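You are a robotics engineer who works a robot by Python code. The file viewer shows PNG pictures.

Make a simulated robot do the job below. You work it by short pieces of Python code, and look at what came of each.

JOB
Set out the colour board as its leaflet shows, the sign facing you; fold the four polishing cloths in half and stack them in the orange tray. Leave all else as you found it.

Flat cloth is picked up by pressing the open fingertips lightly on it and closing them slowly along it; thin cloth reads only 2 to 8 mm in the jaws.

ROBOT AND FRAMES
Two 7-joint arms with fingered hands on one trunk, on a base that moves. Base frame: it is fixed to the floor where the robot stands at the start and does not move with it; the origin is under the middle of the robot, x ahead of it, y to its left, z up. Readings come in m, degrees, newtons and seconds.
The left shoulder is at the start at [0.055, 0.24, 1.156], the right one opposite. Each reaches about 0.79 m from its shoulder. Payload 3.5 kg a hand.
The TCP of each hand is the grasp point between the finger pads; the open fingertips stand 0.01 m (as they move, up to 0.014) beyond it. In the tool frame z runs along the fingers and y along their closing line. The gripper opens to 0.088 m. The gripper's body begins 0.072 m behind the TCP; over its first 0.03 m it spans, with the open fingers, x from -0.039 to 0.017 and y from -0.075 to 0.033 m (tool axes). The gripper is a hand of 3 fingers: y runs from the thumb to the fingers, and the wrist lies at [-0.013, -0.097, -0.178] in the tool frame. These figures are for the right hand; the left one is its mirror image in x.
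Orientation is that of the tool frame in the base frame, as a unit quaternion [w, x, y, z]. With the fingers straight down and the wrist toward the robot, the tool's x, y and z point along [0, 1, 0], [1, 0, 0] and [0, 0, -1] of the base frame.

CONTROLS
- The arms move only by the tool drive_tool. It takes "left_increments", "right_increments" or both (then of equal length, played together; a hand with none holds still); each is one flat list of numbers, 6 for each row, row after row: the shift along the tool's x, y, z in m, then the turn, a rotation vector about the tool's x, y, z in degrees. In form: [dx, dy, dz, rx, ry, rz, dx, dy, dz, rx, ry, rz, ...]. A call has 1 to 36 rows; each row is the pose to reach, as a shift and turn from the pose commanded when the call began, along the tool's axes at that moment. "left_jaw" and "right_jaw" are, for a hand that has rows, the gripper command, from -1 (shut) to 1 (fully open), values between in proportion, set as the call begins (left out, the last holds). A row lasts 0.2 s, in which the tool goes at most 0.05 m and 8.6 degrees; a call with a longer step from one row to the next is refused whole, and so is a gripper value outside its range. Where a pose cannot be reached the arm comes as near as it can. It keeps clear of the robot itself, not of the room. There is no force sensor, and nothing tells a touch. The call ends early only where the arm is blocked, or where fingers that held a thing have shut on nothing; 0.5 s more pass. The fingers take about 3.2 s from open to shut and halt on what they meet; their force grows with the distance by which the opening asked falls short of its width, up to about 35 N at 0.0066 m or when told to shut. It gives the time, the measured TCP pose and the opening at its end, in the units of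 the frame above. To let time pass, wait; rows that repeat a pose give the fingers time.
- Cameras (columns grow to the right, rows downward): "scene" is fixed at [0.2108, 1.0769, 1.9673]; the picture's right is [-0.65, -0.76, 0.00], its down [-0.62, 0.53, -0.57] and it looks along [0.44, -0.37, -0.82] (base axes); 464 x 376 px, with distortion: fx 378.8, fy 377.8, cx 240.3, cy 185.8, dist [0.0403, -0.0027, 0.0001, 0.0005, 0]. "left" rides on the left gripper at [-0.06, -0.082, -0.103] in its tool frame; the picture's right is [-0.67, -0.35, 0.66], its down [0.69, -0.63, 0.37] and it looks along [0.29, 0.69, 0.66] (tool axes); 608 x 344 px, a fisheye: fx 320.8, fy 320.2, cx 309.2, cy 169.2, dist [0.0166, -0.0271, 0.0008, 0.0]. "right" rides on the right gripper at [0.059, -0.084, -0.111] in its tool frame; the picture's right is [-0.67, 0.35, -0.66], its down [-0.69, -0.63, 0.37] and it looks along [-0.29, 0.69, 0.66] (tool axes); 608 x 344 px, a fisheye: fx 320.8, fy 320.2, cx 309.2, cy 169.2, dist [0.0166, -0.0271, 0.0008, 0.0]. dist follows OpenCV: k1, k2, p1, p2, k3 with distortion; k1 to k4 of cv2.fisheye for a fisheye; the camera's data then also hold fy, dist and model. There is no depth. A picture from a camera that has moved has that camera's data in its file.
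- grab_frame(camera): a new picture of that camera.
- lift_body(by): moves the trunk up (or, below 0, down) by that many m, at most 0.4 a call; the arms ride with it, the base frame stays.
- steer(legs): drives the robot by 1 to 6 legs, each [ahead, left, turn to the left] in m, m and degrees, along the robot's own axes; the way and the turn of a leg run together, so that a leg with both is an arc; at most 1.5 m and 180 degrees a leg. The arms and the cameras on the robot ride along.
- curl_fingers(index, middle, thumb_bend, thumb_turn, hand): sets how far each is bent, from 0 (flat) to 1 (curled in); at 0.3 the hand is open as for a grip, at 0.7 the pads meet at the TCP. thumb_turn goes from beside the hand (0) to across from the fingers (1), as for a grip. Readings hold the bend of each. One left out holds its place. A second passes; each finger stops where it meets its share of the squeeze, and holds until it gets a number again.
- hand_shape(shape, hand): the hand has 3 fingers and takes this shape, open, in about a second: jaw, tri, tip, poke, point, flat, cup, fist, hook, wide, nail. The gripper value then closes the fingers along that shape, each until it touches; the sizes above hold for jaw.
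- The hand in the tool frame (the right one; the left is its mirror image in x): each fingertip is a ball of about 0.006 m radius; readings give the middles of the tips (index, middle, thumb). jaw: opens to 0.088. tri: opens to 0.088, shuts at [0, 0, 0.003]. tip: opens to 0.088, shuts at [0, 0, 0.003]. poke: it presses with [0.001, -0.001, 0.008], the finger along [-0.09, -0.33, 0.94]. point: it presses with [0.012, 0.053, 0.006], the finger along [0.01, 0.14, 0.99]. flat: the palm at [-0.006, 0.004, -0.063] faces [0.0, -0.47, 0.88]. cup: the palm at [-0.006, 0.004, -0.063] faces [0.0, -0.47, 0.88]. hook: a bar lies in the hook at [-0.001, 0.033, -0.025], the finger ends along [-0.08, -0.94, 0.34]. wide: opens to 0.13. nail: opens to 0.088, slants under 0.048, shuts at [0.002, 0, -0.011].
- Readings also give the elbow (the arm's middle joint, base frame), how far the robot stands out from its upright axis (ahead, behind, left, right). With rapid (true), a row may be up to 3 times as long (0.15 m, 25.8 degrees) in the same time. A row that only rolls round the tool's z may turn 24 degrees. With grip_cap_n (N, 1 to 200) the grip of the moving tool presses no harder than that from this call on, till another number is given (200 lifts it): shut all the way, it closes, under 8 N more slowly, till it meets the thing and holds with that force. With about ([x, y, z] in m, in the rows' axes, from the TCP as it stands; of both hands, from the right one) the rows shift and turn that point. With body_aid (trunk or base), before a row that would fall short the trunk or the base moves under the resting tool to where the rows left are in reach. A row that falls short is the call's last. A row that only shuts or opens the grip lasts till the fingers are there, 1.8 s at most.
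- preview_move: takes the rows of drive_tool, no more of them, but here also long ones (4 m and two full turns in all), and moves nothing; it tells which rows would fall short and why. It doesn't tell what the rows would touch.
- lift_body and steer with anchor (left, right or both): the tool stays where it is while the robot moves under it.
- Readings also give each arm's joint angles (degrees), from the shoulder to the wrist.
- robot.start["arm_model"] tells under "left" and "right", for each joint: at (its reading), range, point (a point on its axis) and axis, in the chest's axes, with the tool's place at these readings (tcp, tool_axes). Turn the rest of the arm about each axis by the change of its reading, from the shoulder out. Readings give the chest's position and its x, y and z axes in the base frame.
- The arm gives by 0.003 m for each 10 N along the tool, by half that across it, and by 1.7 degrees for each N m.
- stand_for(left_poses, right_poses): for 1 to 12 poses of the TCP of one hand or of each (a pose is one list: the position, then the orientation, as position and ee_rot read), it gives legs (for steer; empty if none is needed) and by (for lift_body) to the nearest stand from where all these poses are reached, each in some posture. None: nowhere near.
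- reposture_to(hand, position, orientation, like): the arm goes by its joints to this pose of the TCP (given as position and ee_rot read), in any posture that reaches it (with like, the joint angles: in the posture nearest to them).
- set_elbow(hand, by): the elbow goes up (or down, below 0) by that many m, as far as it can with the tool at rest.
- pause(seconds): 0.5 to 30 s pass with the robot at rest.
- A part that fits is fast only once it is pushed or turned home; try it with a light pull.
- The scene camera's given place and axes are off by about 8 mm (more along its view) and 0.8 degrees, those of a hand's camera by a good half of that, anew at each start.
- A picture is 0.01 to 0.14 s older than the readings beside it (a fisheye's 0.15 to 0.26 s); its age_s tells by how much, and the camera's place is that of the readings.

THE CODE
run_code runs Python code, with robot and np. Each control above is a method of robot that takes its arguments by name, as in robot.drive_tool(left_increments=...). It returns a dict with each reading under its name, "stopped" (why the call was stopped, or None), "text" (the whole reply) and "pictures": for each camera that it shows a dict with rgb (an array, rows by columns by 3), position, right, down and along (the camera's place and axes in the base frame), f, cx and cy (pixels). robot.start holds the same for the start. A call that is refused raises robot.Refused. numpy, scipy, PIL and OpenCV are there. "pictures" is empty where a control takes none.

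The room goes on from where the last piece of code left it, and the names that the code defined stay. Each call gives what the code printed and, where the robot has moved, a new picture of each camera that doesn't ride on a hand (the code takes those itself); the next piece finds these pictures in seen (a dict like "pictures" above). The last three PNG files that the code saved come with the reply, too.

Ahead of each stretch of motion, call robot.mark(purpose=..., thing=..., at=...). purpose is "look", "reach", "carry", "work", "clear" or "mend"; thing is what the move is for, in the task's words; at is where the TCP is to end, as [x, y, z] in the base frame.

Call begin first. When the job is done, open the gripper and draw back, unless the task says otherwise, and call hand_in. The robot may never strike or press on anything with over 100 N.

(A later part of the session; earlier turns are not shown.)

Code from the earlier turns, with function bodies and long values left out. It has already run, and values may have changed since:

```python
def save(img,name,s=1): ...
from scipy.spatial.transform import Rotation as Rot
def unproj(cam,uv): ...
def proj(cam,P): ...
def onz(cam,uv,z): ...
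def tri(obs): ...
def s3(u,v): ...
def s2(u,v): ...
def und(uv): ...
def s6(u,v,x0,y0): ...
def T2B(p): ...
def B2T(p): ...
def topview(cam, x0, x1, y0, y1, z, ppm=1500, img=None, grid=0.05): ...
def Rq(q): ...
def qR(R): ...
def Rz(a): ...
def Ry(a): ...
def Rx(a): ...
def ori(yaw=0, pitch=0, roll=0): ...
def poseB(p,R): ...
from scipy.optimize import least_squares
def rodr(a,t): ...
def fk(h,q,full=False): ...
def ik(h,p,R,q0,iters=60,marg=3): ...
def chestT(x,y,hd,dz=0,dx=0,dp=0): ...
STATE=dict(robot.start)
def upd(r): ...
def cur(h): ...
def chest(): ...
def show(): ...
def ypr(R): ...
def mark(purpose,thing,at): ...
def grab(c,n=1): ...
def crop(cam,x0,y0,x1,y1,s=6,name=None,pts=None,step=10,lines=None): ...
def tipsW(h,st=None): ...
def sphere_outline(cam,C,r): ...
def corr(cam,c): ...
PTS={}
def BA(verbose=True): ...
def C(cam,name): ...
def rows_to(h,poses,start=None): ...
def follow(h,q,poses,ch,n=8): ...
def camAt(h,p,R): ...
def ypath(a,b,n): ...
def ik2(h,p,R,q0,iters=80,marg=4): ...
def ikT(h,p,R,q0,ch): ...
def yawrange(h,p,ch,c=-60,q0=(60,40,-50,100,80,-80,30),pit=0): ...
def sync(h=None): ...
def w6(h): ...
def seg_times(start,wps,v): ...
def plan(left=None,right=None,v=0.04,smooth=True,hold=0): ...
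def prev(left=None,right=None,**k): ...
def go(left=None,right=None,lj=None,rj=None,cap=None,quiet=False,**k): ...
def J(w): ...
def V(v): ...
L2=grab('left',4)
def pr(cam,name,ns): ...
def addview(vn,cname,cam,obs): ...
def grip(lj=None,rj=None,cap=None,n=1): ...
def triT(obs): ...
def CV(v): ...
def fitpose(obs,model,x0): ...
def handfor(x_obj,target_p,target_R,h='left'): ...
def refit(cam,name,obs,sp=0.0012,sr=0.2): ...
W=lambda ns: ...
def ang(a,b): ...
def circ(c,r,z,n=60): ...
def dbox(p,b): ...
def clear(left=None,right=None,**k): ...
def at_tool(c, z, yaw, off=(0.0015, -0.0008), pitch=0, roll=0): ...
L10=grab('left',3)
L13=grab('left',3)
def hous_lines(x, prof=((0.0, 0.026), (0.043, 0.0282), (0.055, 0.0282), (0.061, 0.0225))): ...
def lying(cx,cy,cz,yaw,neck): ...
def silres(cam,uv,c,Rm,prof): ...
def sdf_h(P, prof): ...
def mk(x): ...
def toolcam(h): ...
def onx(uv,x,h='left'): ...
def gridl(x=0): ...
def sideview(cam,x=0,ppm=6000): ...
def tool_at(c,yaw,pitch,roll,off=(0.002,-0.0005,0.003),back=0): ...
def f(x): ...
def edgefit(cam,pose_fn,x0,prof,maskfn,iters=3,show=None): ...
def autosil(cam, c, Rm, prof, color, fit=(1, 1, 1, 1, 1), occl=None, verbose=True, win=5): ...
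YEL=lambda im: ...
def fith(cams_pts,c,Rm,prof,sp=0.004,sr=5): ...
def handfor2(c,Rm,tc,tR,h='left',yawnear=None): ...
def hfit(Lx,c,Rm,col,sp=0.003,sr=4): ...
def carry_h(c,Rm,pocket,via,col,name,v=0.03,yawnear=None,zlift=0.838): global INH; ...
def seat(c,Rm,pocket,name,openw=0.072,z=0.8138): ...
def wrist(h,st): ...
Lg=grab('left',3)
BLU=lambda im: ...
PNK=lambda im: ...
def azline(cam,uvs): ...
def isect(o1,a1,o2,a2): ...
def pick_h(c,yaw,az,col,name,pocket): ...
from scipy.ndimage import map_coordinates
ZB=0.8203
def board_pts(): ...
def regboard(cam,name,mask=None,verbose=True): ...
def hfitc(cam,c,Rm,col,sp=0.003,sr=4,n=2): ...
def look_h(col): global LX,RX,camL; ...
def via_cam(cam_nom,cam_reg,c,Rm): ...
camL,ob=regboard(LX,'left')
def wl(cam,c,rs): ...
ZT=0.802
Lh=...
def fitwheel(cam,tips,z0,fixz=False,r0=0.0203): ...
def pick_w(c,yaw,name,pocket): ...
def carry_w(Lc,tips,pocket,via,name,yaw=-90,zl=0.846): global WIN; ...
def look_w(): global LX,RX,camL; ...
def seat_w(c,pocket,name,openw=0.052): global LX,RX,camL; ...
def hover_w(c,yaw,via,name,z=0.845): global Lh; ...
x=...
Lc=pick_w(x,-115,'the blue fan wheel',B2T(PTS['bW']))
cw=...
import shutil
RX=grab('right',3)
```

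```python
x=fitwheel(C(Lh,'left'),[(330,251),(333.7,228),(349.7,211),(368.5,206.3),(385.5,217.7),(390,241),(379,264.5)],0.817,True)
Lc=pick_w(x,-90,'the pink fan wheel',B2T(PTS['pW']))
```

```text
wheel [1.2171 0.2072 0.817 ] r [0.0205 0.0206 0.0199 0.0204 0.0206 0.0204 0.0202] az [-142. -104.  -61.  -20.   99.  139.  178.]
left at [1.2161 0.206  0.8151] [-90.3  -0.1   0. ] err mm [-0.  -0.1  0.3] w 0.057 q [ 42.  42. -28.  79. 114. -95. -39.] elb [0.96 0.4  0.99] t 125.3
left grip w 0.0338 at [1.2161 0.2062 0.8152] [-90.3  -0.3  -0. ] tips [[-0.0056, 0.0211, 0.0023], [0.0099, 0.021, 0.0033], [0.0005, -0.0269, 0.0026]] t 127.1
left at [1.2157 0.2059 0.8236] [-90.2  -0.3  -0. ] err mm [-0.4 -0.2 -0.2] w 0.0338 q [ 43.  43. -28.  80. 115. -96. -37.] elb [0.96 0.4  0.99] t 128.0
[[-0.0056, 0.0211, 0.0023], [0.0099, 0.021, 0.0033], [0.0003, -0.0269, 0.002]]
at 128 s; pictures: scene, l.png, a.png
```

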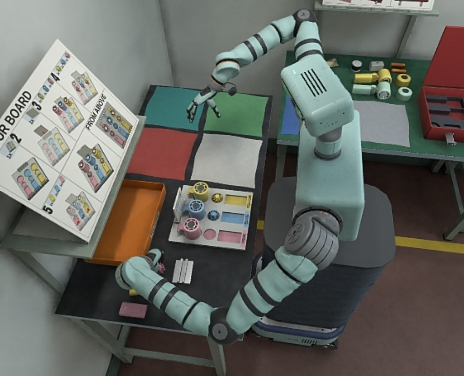

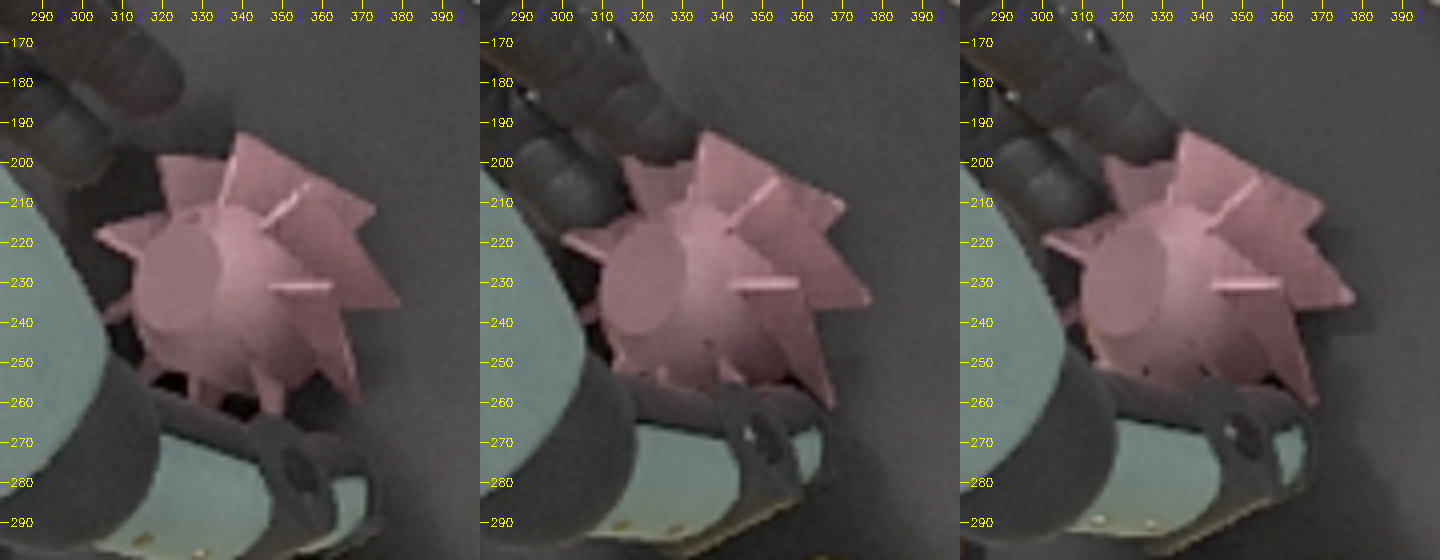

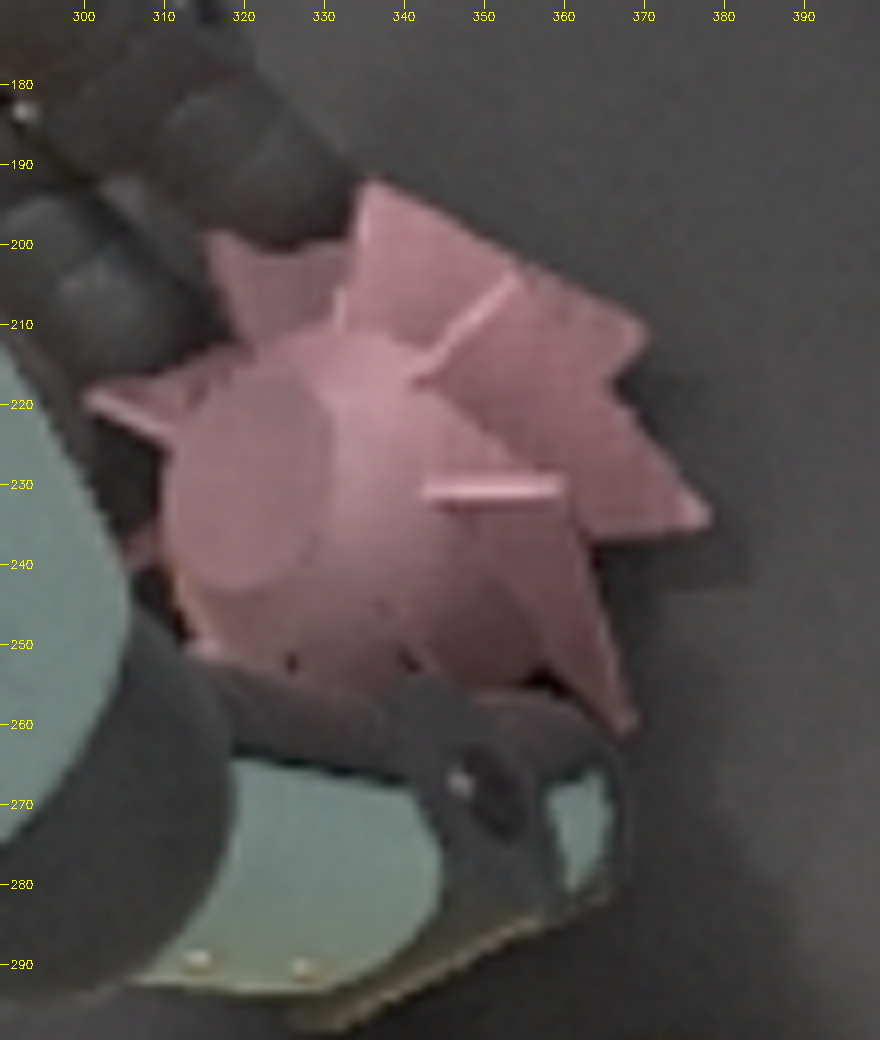

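```python
cw=carry_w(Lc,[(300,219),(315.3,198.3),(336,191.7),(354.3,203.7),(360,230.5)],B2T(PTS['pW']),[(1.10,0.19,-90),(1.062,0.12,-90)],'the pink fan wheel',zl=0.843)
```

```text
wheel [1.217  0.2083 0.8258] r [0.0201 0.0204 0.0204 0.0201 0.0204] az [-180. -139. -100.  -59.  139.]
in tool [ 0.0012 -0.0023 -0.0022]
left {'wrist': 0.128, 'flange': 0.192, 'cam': 0.228, 'knuckle': 0.227}
11 rows: every row is in reach
left 
left at [1.0716 0.0631 0.8376] [-90.2  -0.3  -0.1] err mm [-0.3  0.2 -0.5] w 0.0329 q [ 35.  38. -39. 118.  94. -89.  -3.] elb [0.93 0.39 0.95] t 130.5
reg n 120 med 0.19706516756413592 [ 1.9  0.9 -3.4] [ 0.07 -0.   -0.06]
wheel top centre [1.0711 0.0689 0.8406] [[-0.0051, 0.0207, 0.0042], [0.0095, 0.0211, 0.0028], [0.0003, -0.0269, 0.002]]
at 130 s; pictures: scene, l.png, r.png
```

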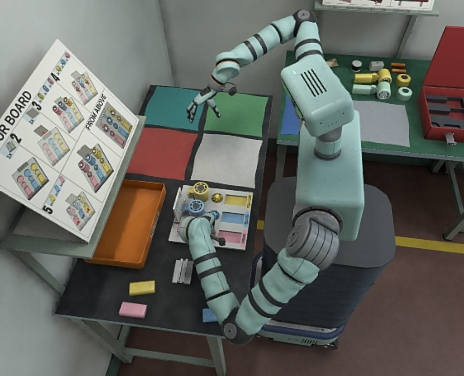

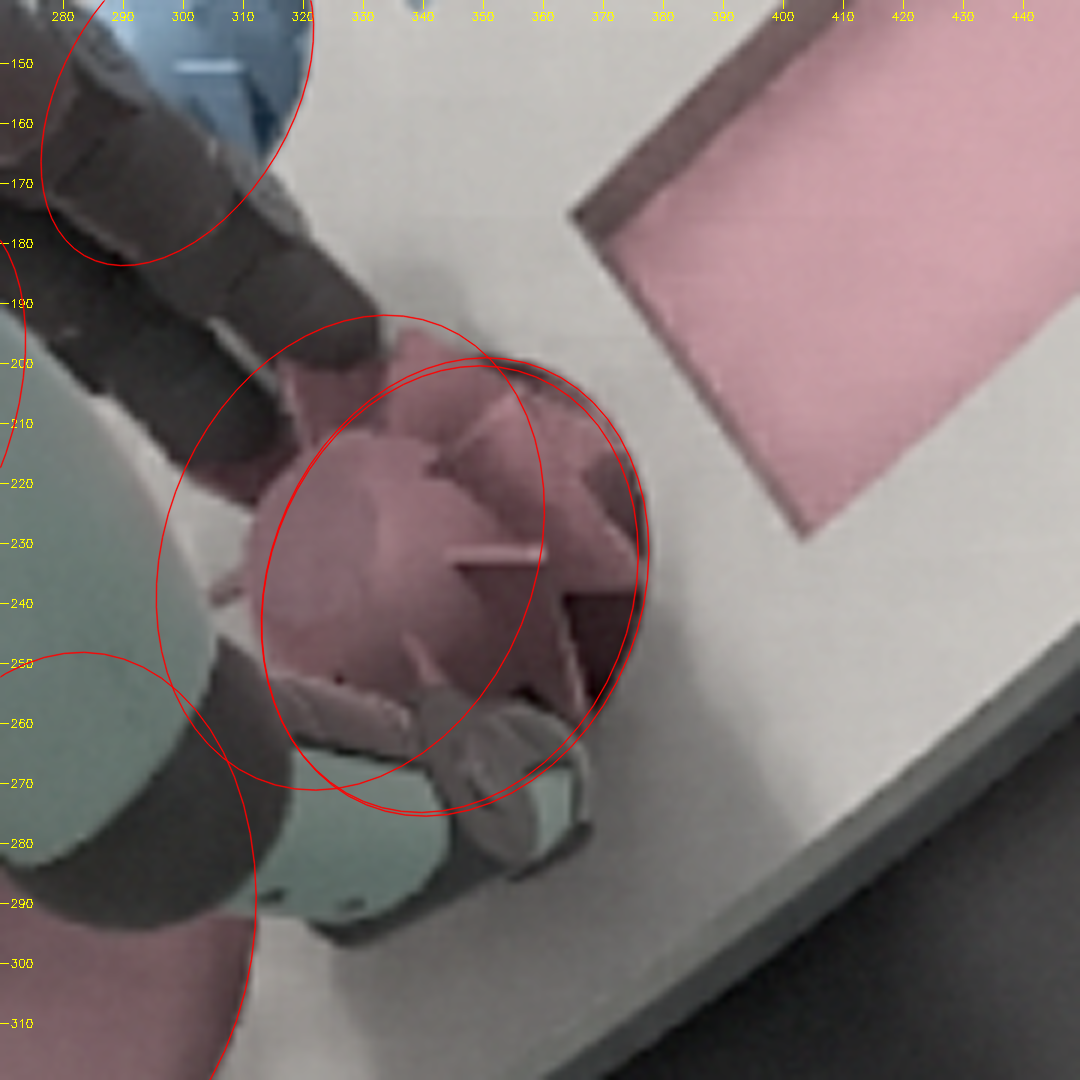

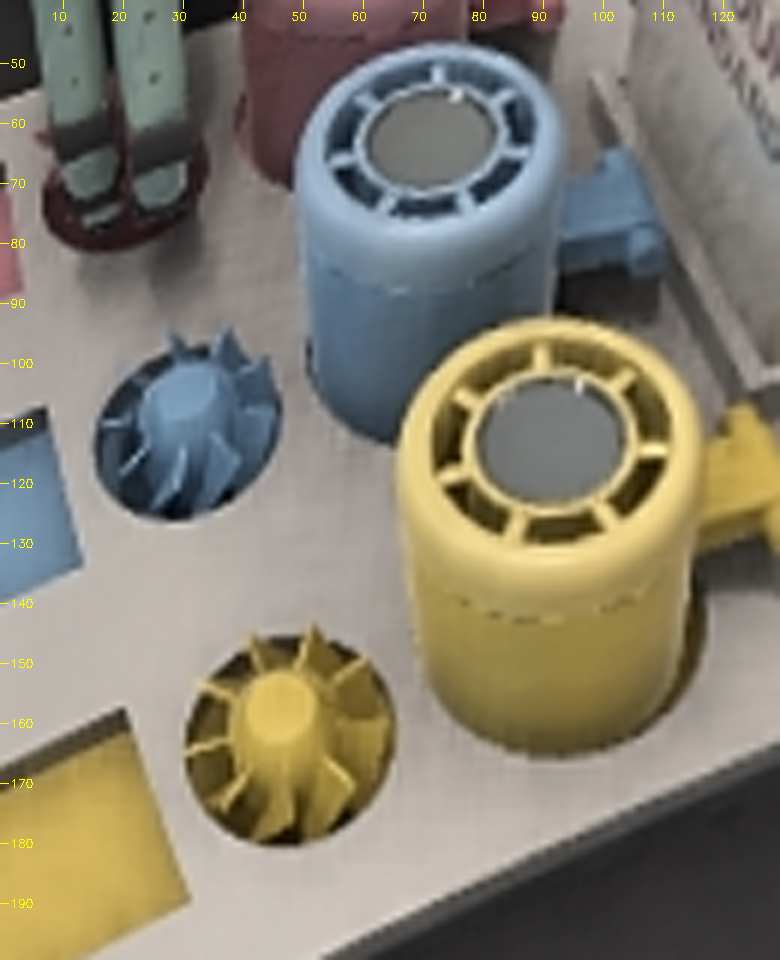

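```python
cw2=look_w()
if np.linalg.norm(cw2-cw)<0.0012: print('same')
print(cw2-cw)
```

```text
reg n 117 med 0.17469693346763565 [ 1.7  0.9 -3.6] [ 0.05  0.05 -0.09]
wheel top centre [1.0711 0.069  0.8407] [[-0.0051, 0.0207, 0.0042], [0.0095, 0.0211, 0.0028], [0.0003, -0.0269, 0.002]]
same
[-0.      0.0001  0.0001]
at 130 s; pictures: l.png, r.png
```

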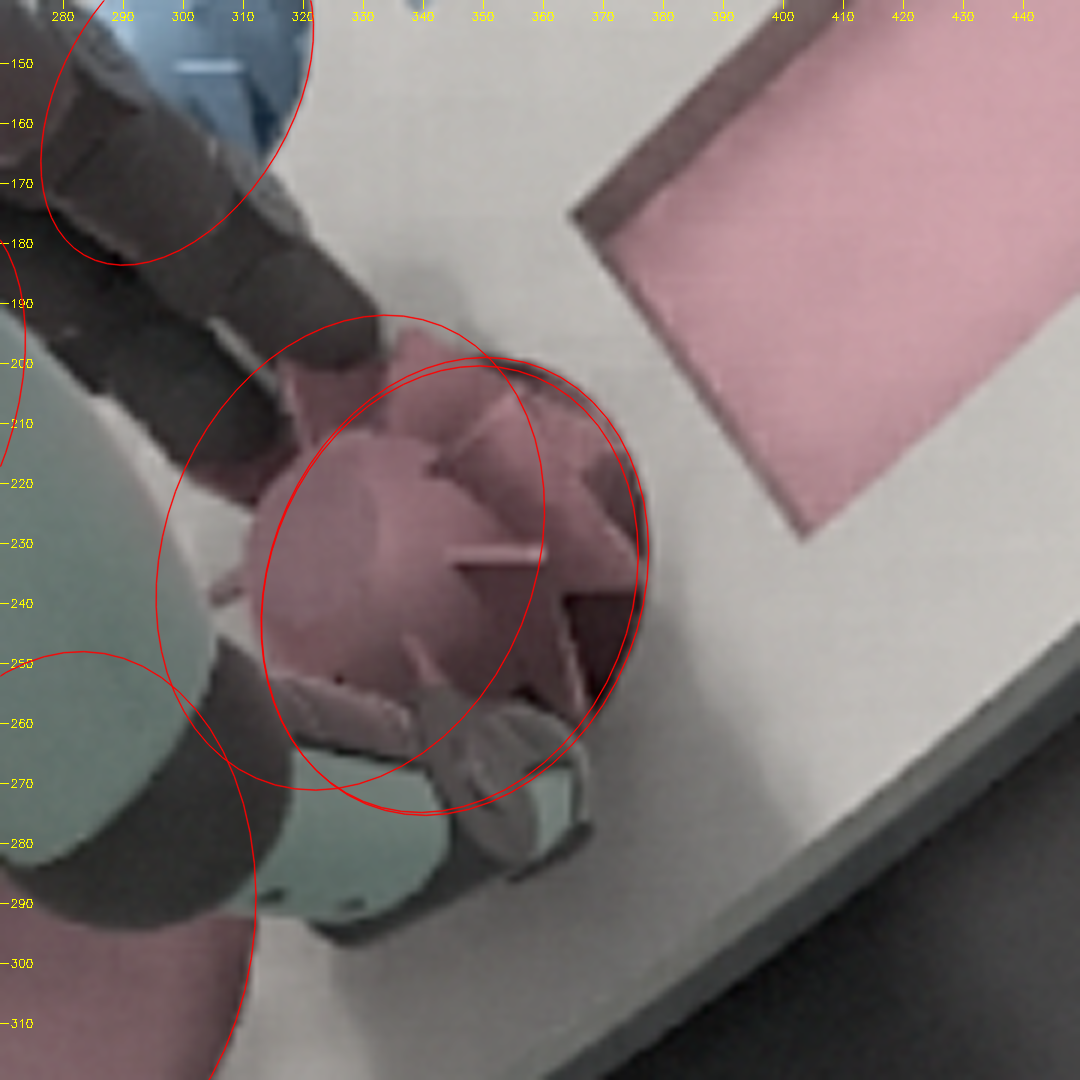

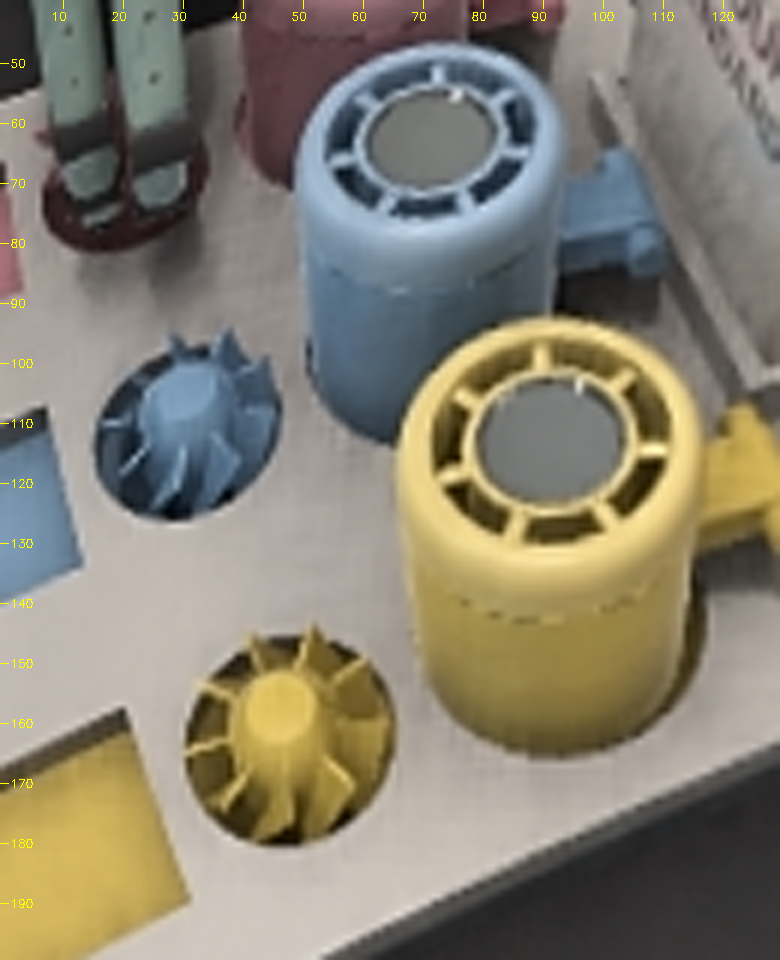

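```python
upd(robot.pause(seconds=0.5)); print(cur('left')[0]); cw2=look_w(); print(cw2-cw)
```

```text
[1.0716 0.0633 0.8377]
reg n 119 med 0.18644457832511502 [ 0.9  0.3 -0.7] [ 0.06 -0.01 -0.06]
wheel top centre [1.0721 0.0665 0.8397] [[-0.0051, 0.0207, 0.0042], [0.0095, 0.0211, 0.0028], [0.0003, -0.0269, 0.002]]
[ 0.001  -0.0024 -0.0009]
at 131 s; pictures: scene, l.png, r.png
```

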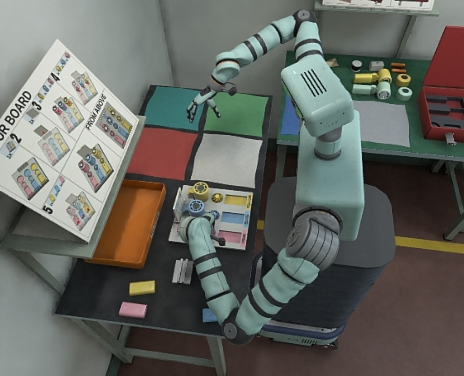

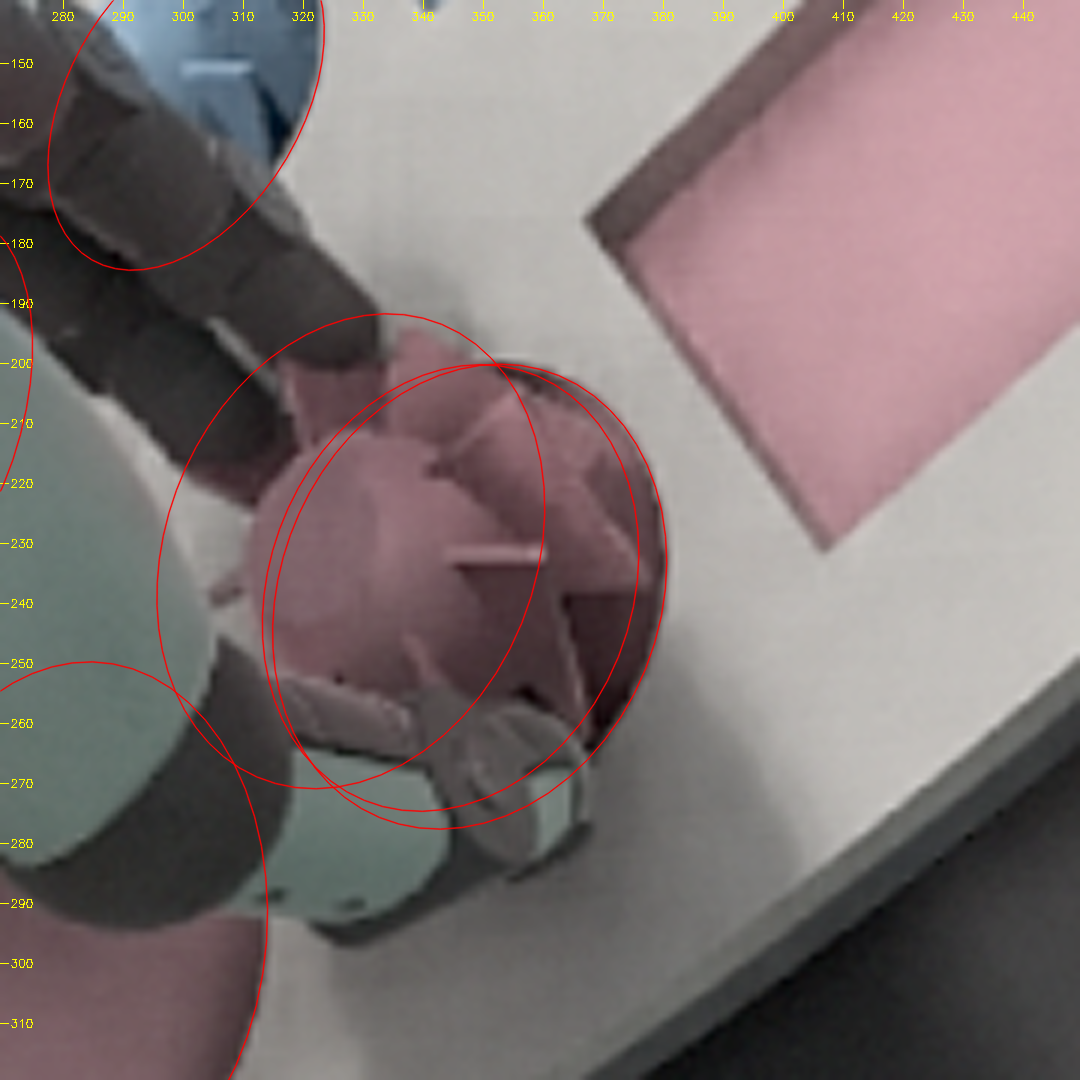

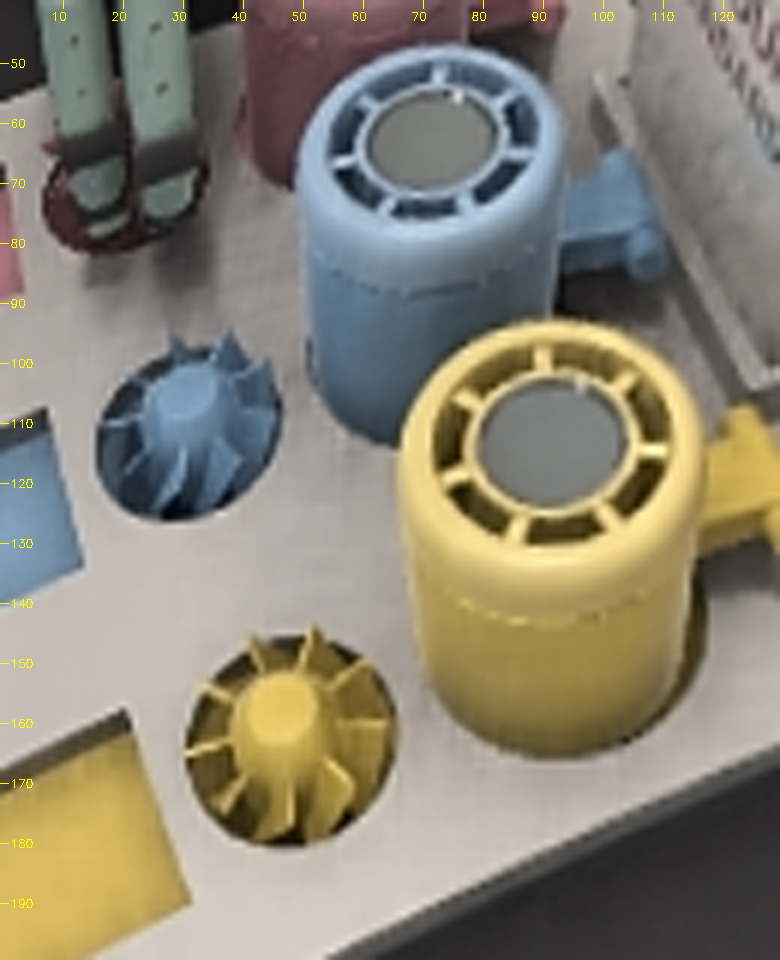

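```python
seat_w(cw2+[-0.0003,0.0006,0],B2T(PTS['pW']),'the pink fan wheel')
def boxl(c,yaw,L=0.0765,W=0.039,H=0.0115,z0=None,Rm=None):
    Rm=Rz(yaw) if Rm is None else Rm; c=np.array([c[0],c[1],ZT if len(c)<3 else c[2]])
    sec=[(W/2,0),(W/2,H*0.45),(W/2-0.0018,H*0.85),(W/2-0.006,H),(-W/2+0.006,H),(-W/2+0.0018,H*0.85),(-W/2,H*0.45),(-W/2,0),(W/2,0)]
    ls=[T2B(c+np.array([(sx*L/2,y,z) for y,z in sec])@Rm.T) for sx in(1,-1)]
    for y,z in[(W/2,0),(-W/2,0)]: ls.append(T2B(c+np.array([(x,y,z) for x in np.linspace(-L/2,L/2,8)])@Rm.T))
    return ls
def covpts(L,W,H):
    sec=[(W/2,0),(W/2,H*0.45),(W/2-0.0018,H*0.85),(W/2-0.006,H)]; sec+=[(-y,z) for y,z in sec]
    return np.array([(x,y,z) for x in np.linspace(-L/2,L/2,9) for y,z in sec])
from scipy.spatial import ConvexHull
def hullof(cam,P):
    uv=proj(cam,T2B(P)); return uv[ConvexHull(uv).vertices]
def edgepts(cam,hull,color,win=5,step=4,thr=8):
    hull=np.vstack([hull,hull[:1]]); d=np.r_[0,np.cumsum(np.linalg.norm(np.diff(hull,axis=0),axis=1))]; s_=np.arange(0,d[-1],step)
    Q=np.c_[np.interp(s_,d,hull[:,0]),np.interp(s_,d,hull[:,1])]; Tn=np.roll(Q,-1,0)-np.roll(Q,1,0); Tn/=np.linalg.norm(Tn,axis=1,keepdims=True); N=np.c_[Tn[:,1],-Tn[:,0]]
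    if ((Q-Q.mean(0))*N).sum()<0: N=-N
    sc=color(cam['rgb'].astype(float)); o=np.arange(-win,win+.01,0.25); pts=[]; Hh,Ww=sc.shape
    for q,n in zip(Q,N):
        xy=q+o[:,None]*n
        if xy.min()<1 or xy[:,0].max()>Ww-2 or xy[:,1].max()>Hh-2: continue
        v=map_coordinates(sc,[xy[:,1],xy[:,0]],order=1); a,b=v[:5].mean(),v[-5:].mean()
        if a-b<thr or a<12: continue
        k=np.where(v>(a+b)/2)[0].max()
        if k<len(o)-1: pts.append(xy[k]+0.25*n*(v[k]-(a+b)/2)/max(v[k]-v[k+1],1e-6))
    return np.array(pts)
def hullres(hull,pts):
    a=hull; b=np.roll(hull,-1,0); t=b-a; n=np.c_[t[:,1],-t[:,0]]; n/=np.linalg.norm(n,axis=1,keepdims=True)
    if ((a-a.mean(0))*n).sum()<0: n=-n
    return ((pts[:,None,:]-a[None])*n[None]).sum(2).max(1)
COV={'y':[1.2535,0.2715,14.],'p':[1.262,0.3445,0.],'b':[1.007,0.3245,14.]}; DIM=np.array([0.0765,0.039,0.0115])
CVW={'y':([CV('L1'),CV('L2'),CV('R1'),C(Lg,'left')],YEL),'p':([CV('L1'),CV('L2')],PNK),'b':([CV('L1'),CV('L10'),C(L13,'left')],BLU)}
def cP(x,dim): return np.array([x[0],x[1],ZT])+covpts(*dim)@Rz(x[2]).T
for it in range(3):
    E={k:[(cam,edgepts(cam,hullof(cam,cP(COV[k],DIM)),CVW[k][1],win=6 if it==0 else 4)) for cam in CVW[k][0]] for k in COV}
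    def f(x): return np.concatenate([hullres(hullof(cam,cP(x[3+3*i:6+3*i],x[:3])),p) for i,k in enumerate(COV) for cam,p in E[k] if len(p)])/0.5
    s=least_squares(f,np.r_[DIM,np.ravel(list(COV.values()))],x_scale=[.001]*3+[.001,.001,1]*3,loss='cauchy')
    DIM=s.x[:3]; COV={k:s.x[3+3*i:6+3*i] for i,k in enumerate(COV)}
print(DIM,COV,np.median(np.abs(s.fun))*0.5)
a=crop(L2,315,90,445,220,5,lines=[proj(CV('L2'),l) for k in 'yp' for l in boxl(COV[k][:2],COV[k][2],*DIM)]); b=crop(L10,310,65,440,195,5,lines=[proj(CV('L10'),l) for l in boxl(COV['b'][:2],COV['b'][2],*DIM)])
save(np.hstack([a,b]),'a.png')
```

```text
[ 0.0013 -0.0018] -0.00787661111764315
left at [1.0725 0.0611 0.8305] [-90.3  -0.1  -0.1] err mm [-0.7 -0.1  0.3] w 0.0329 q [ 34.  38. -39. 117.  93. -89.  -4.] elb [0.92 0.39 0.95] t 131.8
left grip w 0.0546 at [1.0726 0.0611 0.8304] [-90.3  -0.3  -0. ] tips [[-0.0043, 0.0331, 0.0028], [0.0089, 0.0324, 0.0025], [0.0003, -0.033, 0.0024]] t 133.3
reg n 113 med 0.18203892566980928 [ 0.7  0.4 -0.5] [ 0.04  0.01 -0.09]
[0.0784 0.0388 0.0112] {'y': array([ 1.2541,  0.2725, 13.5965]), 'p': array([ 1.2614,  0.3437, -0.2509]), 'b': array([ 1.0101,  0.3257, 11.7574])} 0.18455939824201628
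at 133 s; pictures: scene, l.png, a.png
```

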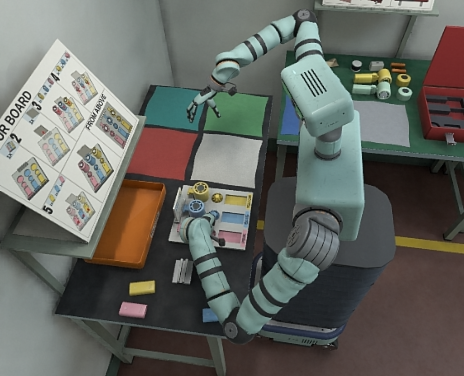

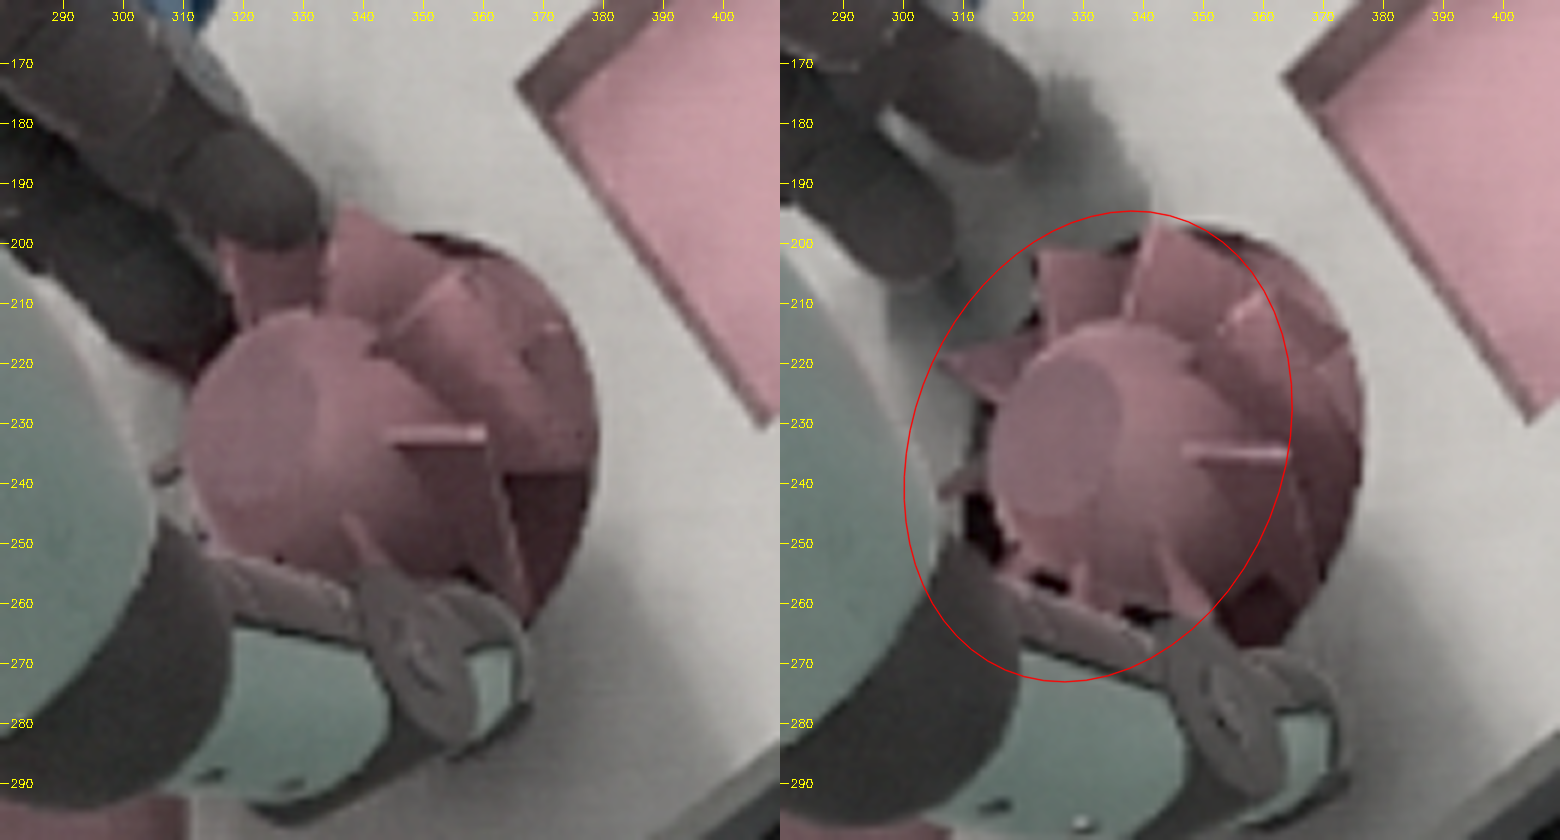

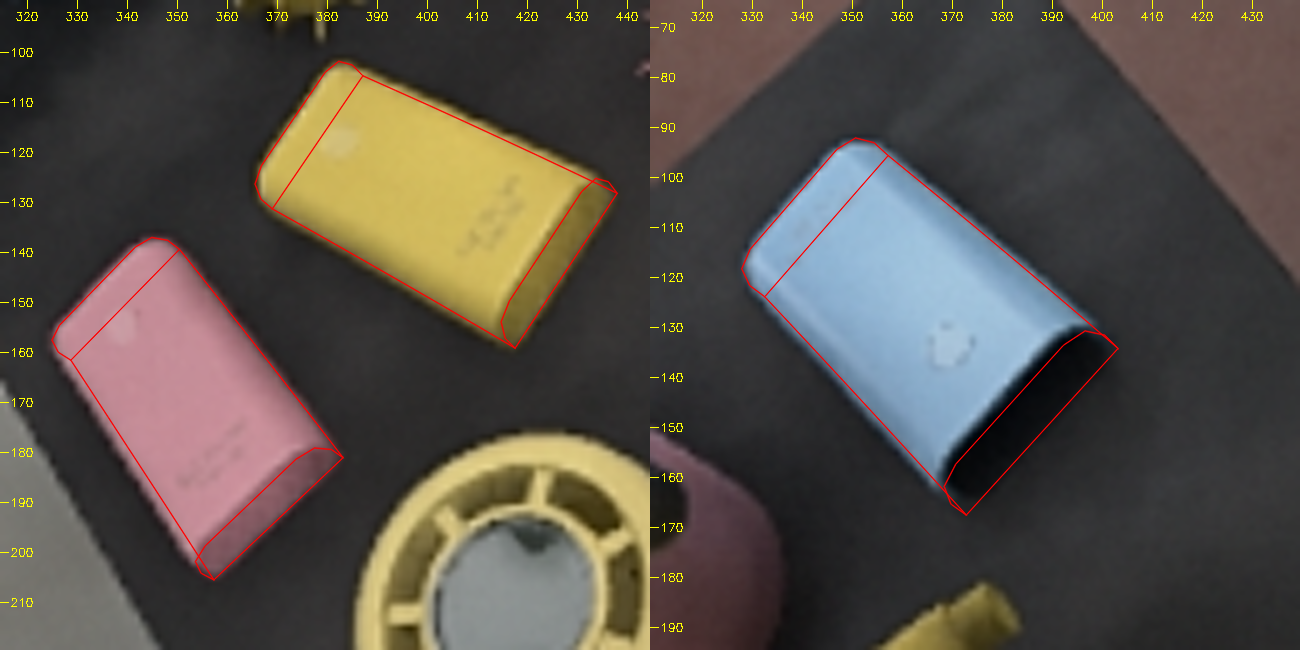

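```python
RX=grab('right',3); camR,_=regboard(RX,'right')
a=topview(camL,0.94,1.10,-0.12,0.11,ZB,4000,grid=0.02); save(a,'a.png')
b=topview(CV('R3'),0.94,1.10,-0.12,0.11,ZB,4000,grid=0.02); save(b,'b.png')
c_=topview(CV('R1'),0.94,1.10,-0.12,0.11,ZB,4000,grid=0.02); save(c_,'c.png')
```

```text
reg n 118 med 0.18927068174077624 [-0.9 -0.8  0.2] [ 0.08 -0.03 -0.06]
at 133 s; pictures: a.png, b.png, c.png
```

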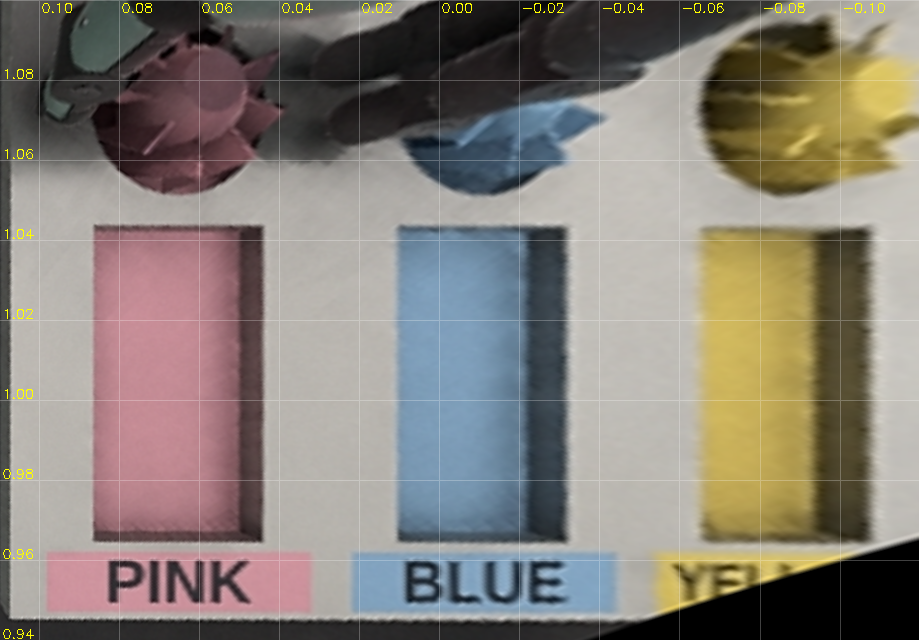

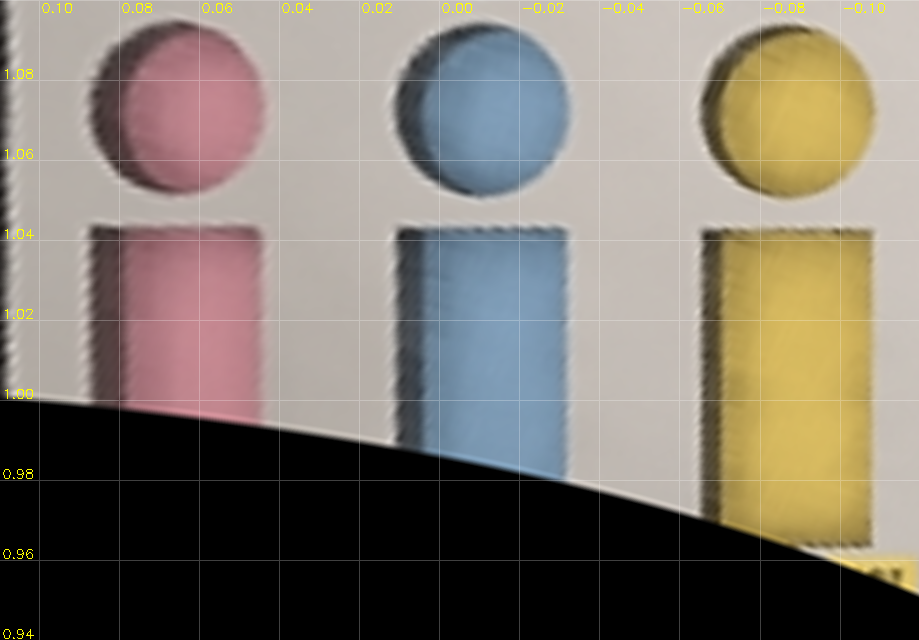

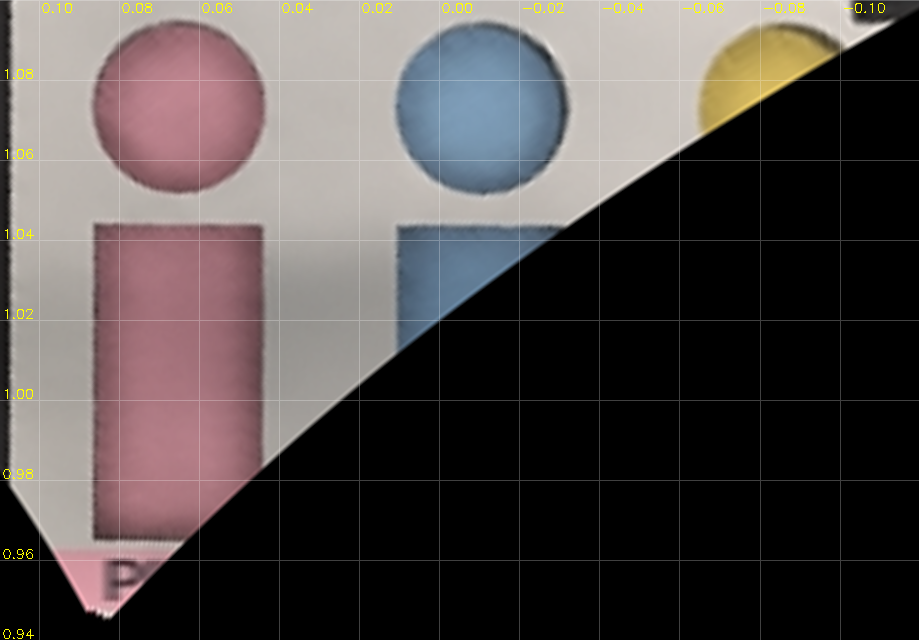

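```python
CP={'p':np.array([1.0042,0.0652]),'b':np.array([1.0040,-0.0107]),'y':np.array([1.0036,-0.0868])}
COL={'y':YEL,'p':PNK,'b':BLU}; NM={'y':'the yellow cover','p':'the pink cover','b':'the blue cover'}
def gm(x,g=0.7): return (255*(x['rgb']/255.)**g).astype(np.uint8)
def fitcov(cam,k,x,z0=None,freeL=False,tilt=False,n=3,mask=None):
    # x: cx,cy,z,yaw,pitch,roll
    x=np.array(x,float); x0=x.copy(); dim=DIM.copy()
    def Pw(x,dim): return x[:3]+covpts(*dim)@Rot.from_euler('ZYX',x[3:6],degrees=True).as_matrix().T
    for it in range(n):
        pts=edgepts(cam,hullof(cam,Pw(x,dim)),COL[k],win=6 if it==0 else 4)
        if mask is not None: pts=pts[~mask(pts)]
        def f(v): return np.r_[hullres(hullof(cam,Pw(v,v[6:])),pts)/0.5,(v[2]-x0[2])/(0.001 if tilt else 0.0002),(v[4:6]-x0[4:6])/(2 if tilt else 0.05),(v[6:]-DIM)/(0.001 if freeL else 0.00003)]
        s=least_squares(f,np.r_[x,dim],x_scale=[.001]*3+[1]*3+[.001]*3,loss='soft_l1'); x=s.x[:6]; dim=s.x[6:]
    print('cover',k,x,'dim',dim,'n',len(pts),'med',np.median(np.abs(s.fun[:len(pts)]))*0.5); return x,dim,pts
def covl(cam,x,dim=None): return [proj(cam,l) for l in boxl(x[:3],0,*(DIM if dim is None else dim),Rm=Rot.from_euler('ZYX',x[3:6],degrees=True).as_matrix())]
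def hover_c(k,via,z=0.84,freeL=False):
    global Lh
    c=COV[k]; w=w6('left'); yaw=c[2]-90; hv=at_tool(c,z,yaw,off=(0.002,-0.001))
    path=[(w[0],w[1],0.85,V(0.015))]+via+[hv]
    clear(left=path); r=prev(left=path+[at_tool(c,0.81,yaw)])
    if 'every row' not in r['text']: return
    mark('reach',NM[k],[c[0],c[1],0.811]); go(left=path,v=0.04,hold=1); Lh=grab('left',4); cam=C(Lh,'left')
    x,dim,pts=fitcov(cam,k,[c[0],c[1],ZT,c[2],0,0],freeL=freeL)
    crop(gm(Lh),270,130,480,344,5,'l.png',lines=covl(cam,x,dim),pts=pts); return x,dim
x,dim=hover_c('y',[(1.065,0.13,0.855,-90),(1.12,0.21,0.853,-85)],freeL=True)
```

```text
left {'wrist': 0.124, 'flange': 0.184, 'cam': 0.213, 'knuckle': 0.216}
11 rows: every row is in reach
left 
left at [1.2526 0.2705 0.8406] [-76.5  -0.2  -0.2] err mm [ 0.2 -0.6  0.6] w 0.0546 q [ 44.  47. -24.  73. 115. -92. -35.] elb [0.96 0.42 1.01] t 136.9
cover y [ 1.2542  0.2734  0.802  13.7508  0.0005  0.0002] dim [0.0774 0.0387 0.0119] n 67 med 0.09887167707555022
at 137 s; pictures: scene, l.png
```

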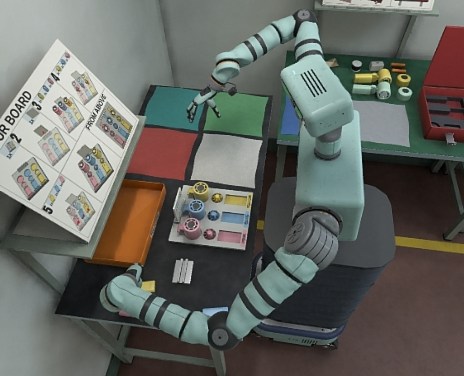

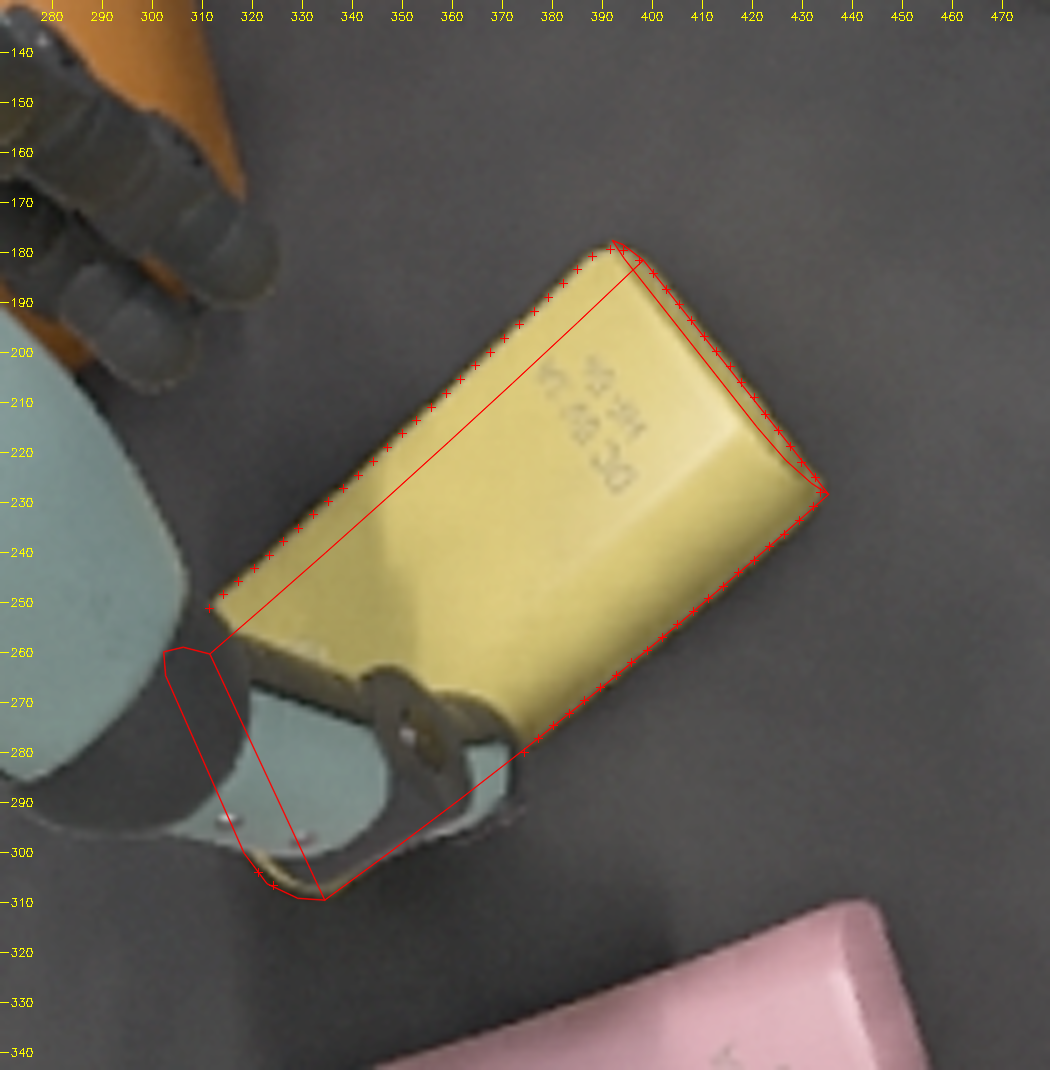

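```python
DIM=np.array([0.0768,0.0388,0.0117])
def pick_c(k,x):
    global Lc
    sync('left'); yaw=x[3]-90; g=at_tool(x,ZT+0.0092,yaw,off=(0.002,-0.002)); w=w6('left')
    mark('reach',NM[k],g[:3]); go(left=[(g[0],g[1],w[2]-0.012,yaw,0,0),(g[0],g[1],g[2]+0.004),g+(V(0.004),)],lj=J(0.053),v=0.01)
    La=grab('left',2); grip(lj=-1,cap=4); Lb=grab('left',2)
    w=w6('left'); mark('carry',NM[k],[CP[k][0],CP[k][1],0.83])
    go(left=[(w[0],w[1],w[2]+0.009)],v=0.003,smooth=False); print(STATE['left_fingertips'])
    Lc=grab('left',3); cam=C(Lc,'left')
    x2,dim,pts=fitcov(cam,k,[x[0],x[1],ZT+0.009,x[3],0,0],tilt=True)
    save(np.hstack([crop(gm(v),270,150,420,310,3) for v in(La,Lb,Lc)]),'l.png'); crop(gm(Lc),260,150,430,310,6,'a.png',lines=covl(cam,x2),pts=pts)
    return x2
xc=pick_c('y',x)
```

```text
left at [1.2524 0.2709 0.8112] [-76.5  -0.2  -0.2] err mm [-0.3 -0.1  0. ] w 0.0552 q [ 43.  45. -24.  69. 112. -90. -40.] elb [0.96 0.41 1.  ] t 138.1
left grip w 0.0347 at [1.2525 0.271  0.8113] [-76.5  -0.2  -0.2] tips [[-0.0053, 0.021, 0.0031], [0.0089, 0.0212, 0.0036], [0.0002, -0.0277, 0.0025]] t 139.5
left at [1.2524 0.271  0.8202] [-76.5  -0.3   0. ] err mm [-0.3  0.   0. ] w 0.0344 q [ 43.  46. -24.  70. 113. -91. -38.] elb [0.96 0.42 1.  ] t 140.5
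[[-0.0053, 0.021, 0.0031], [0.0089, 0.0212, 0.0036], [0.0002, -0.0277, 0.0025]]
cover y [ 1.2534  0.2753  0.8099 14.5384  0.282  -1.6287] dim [0.0768 0.0388 0.0117] n 75 med 0.12146790357697829
at 141 s; pictures: scene, l.png, a.png
```

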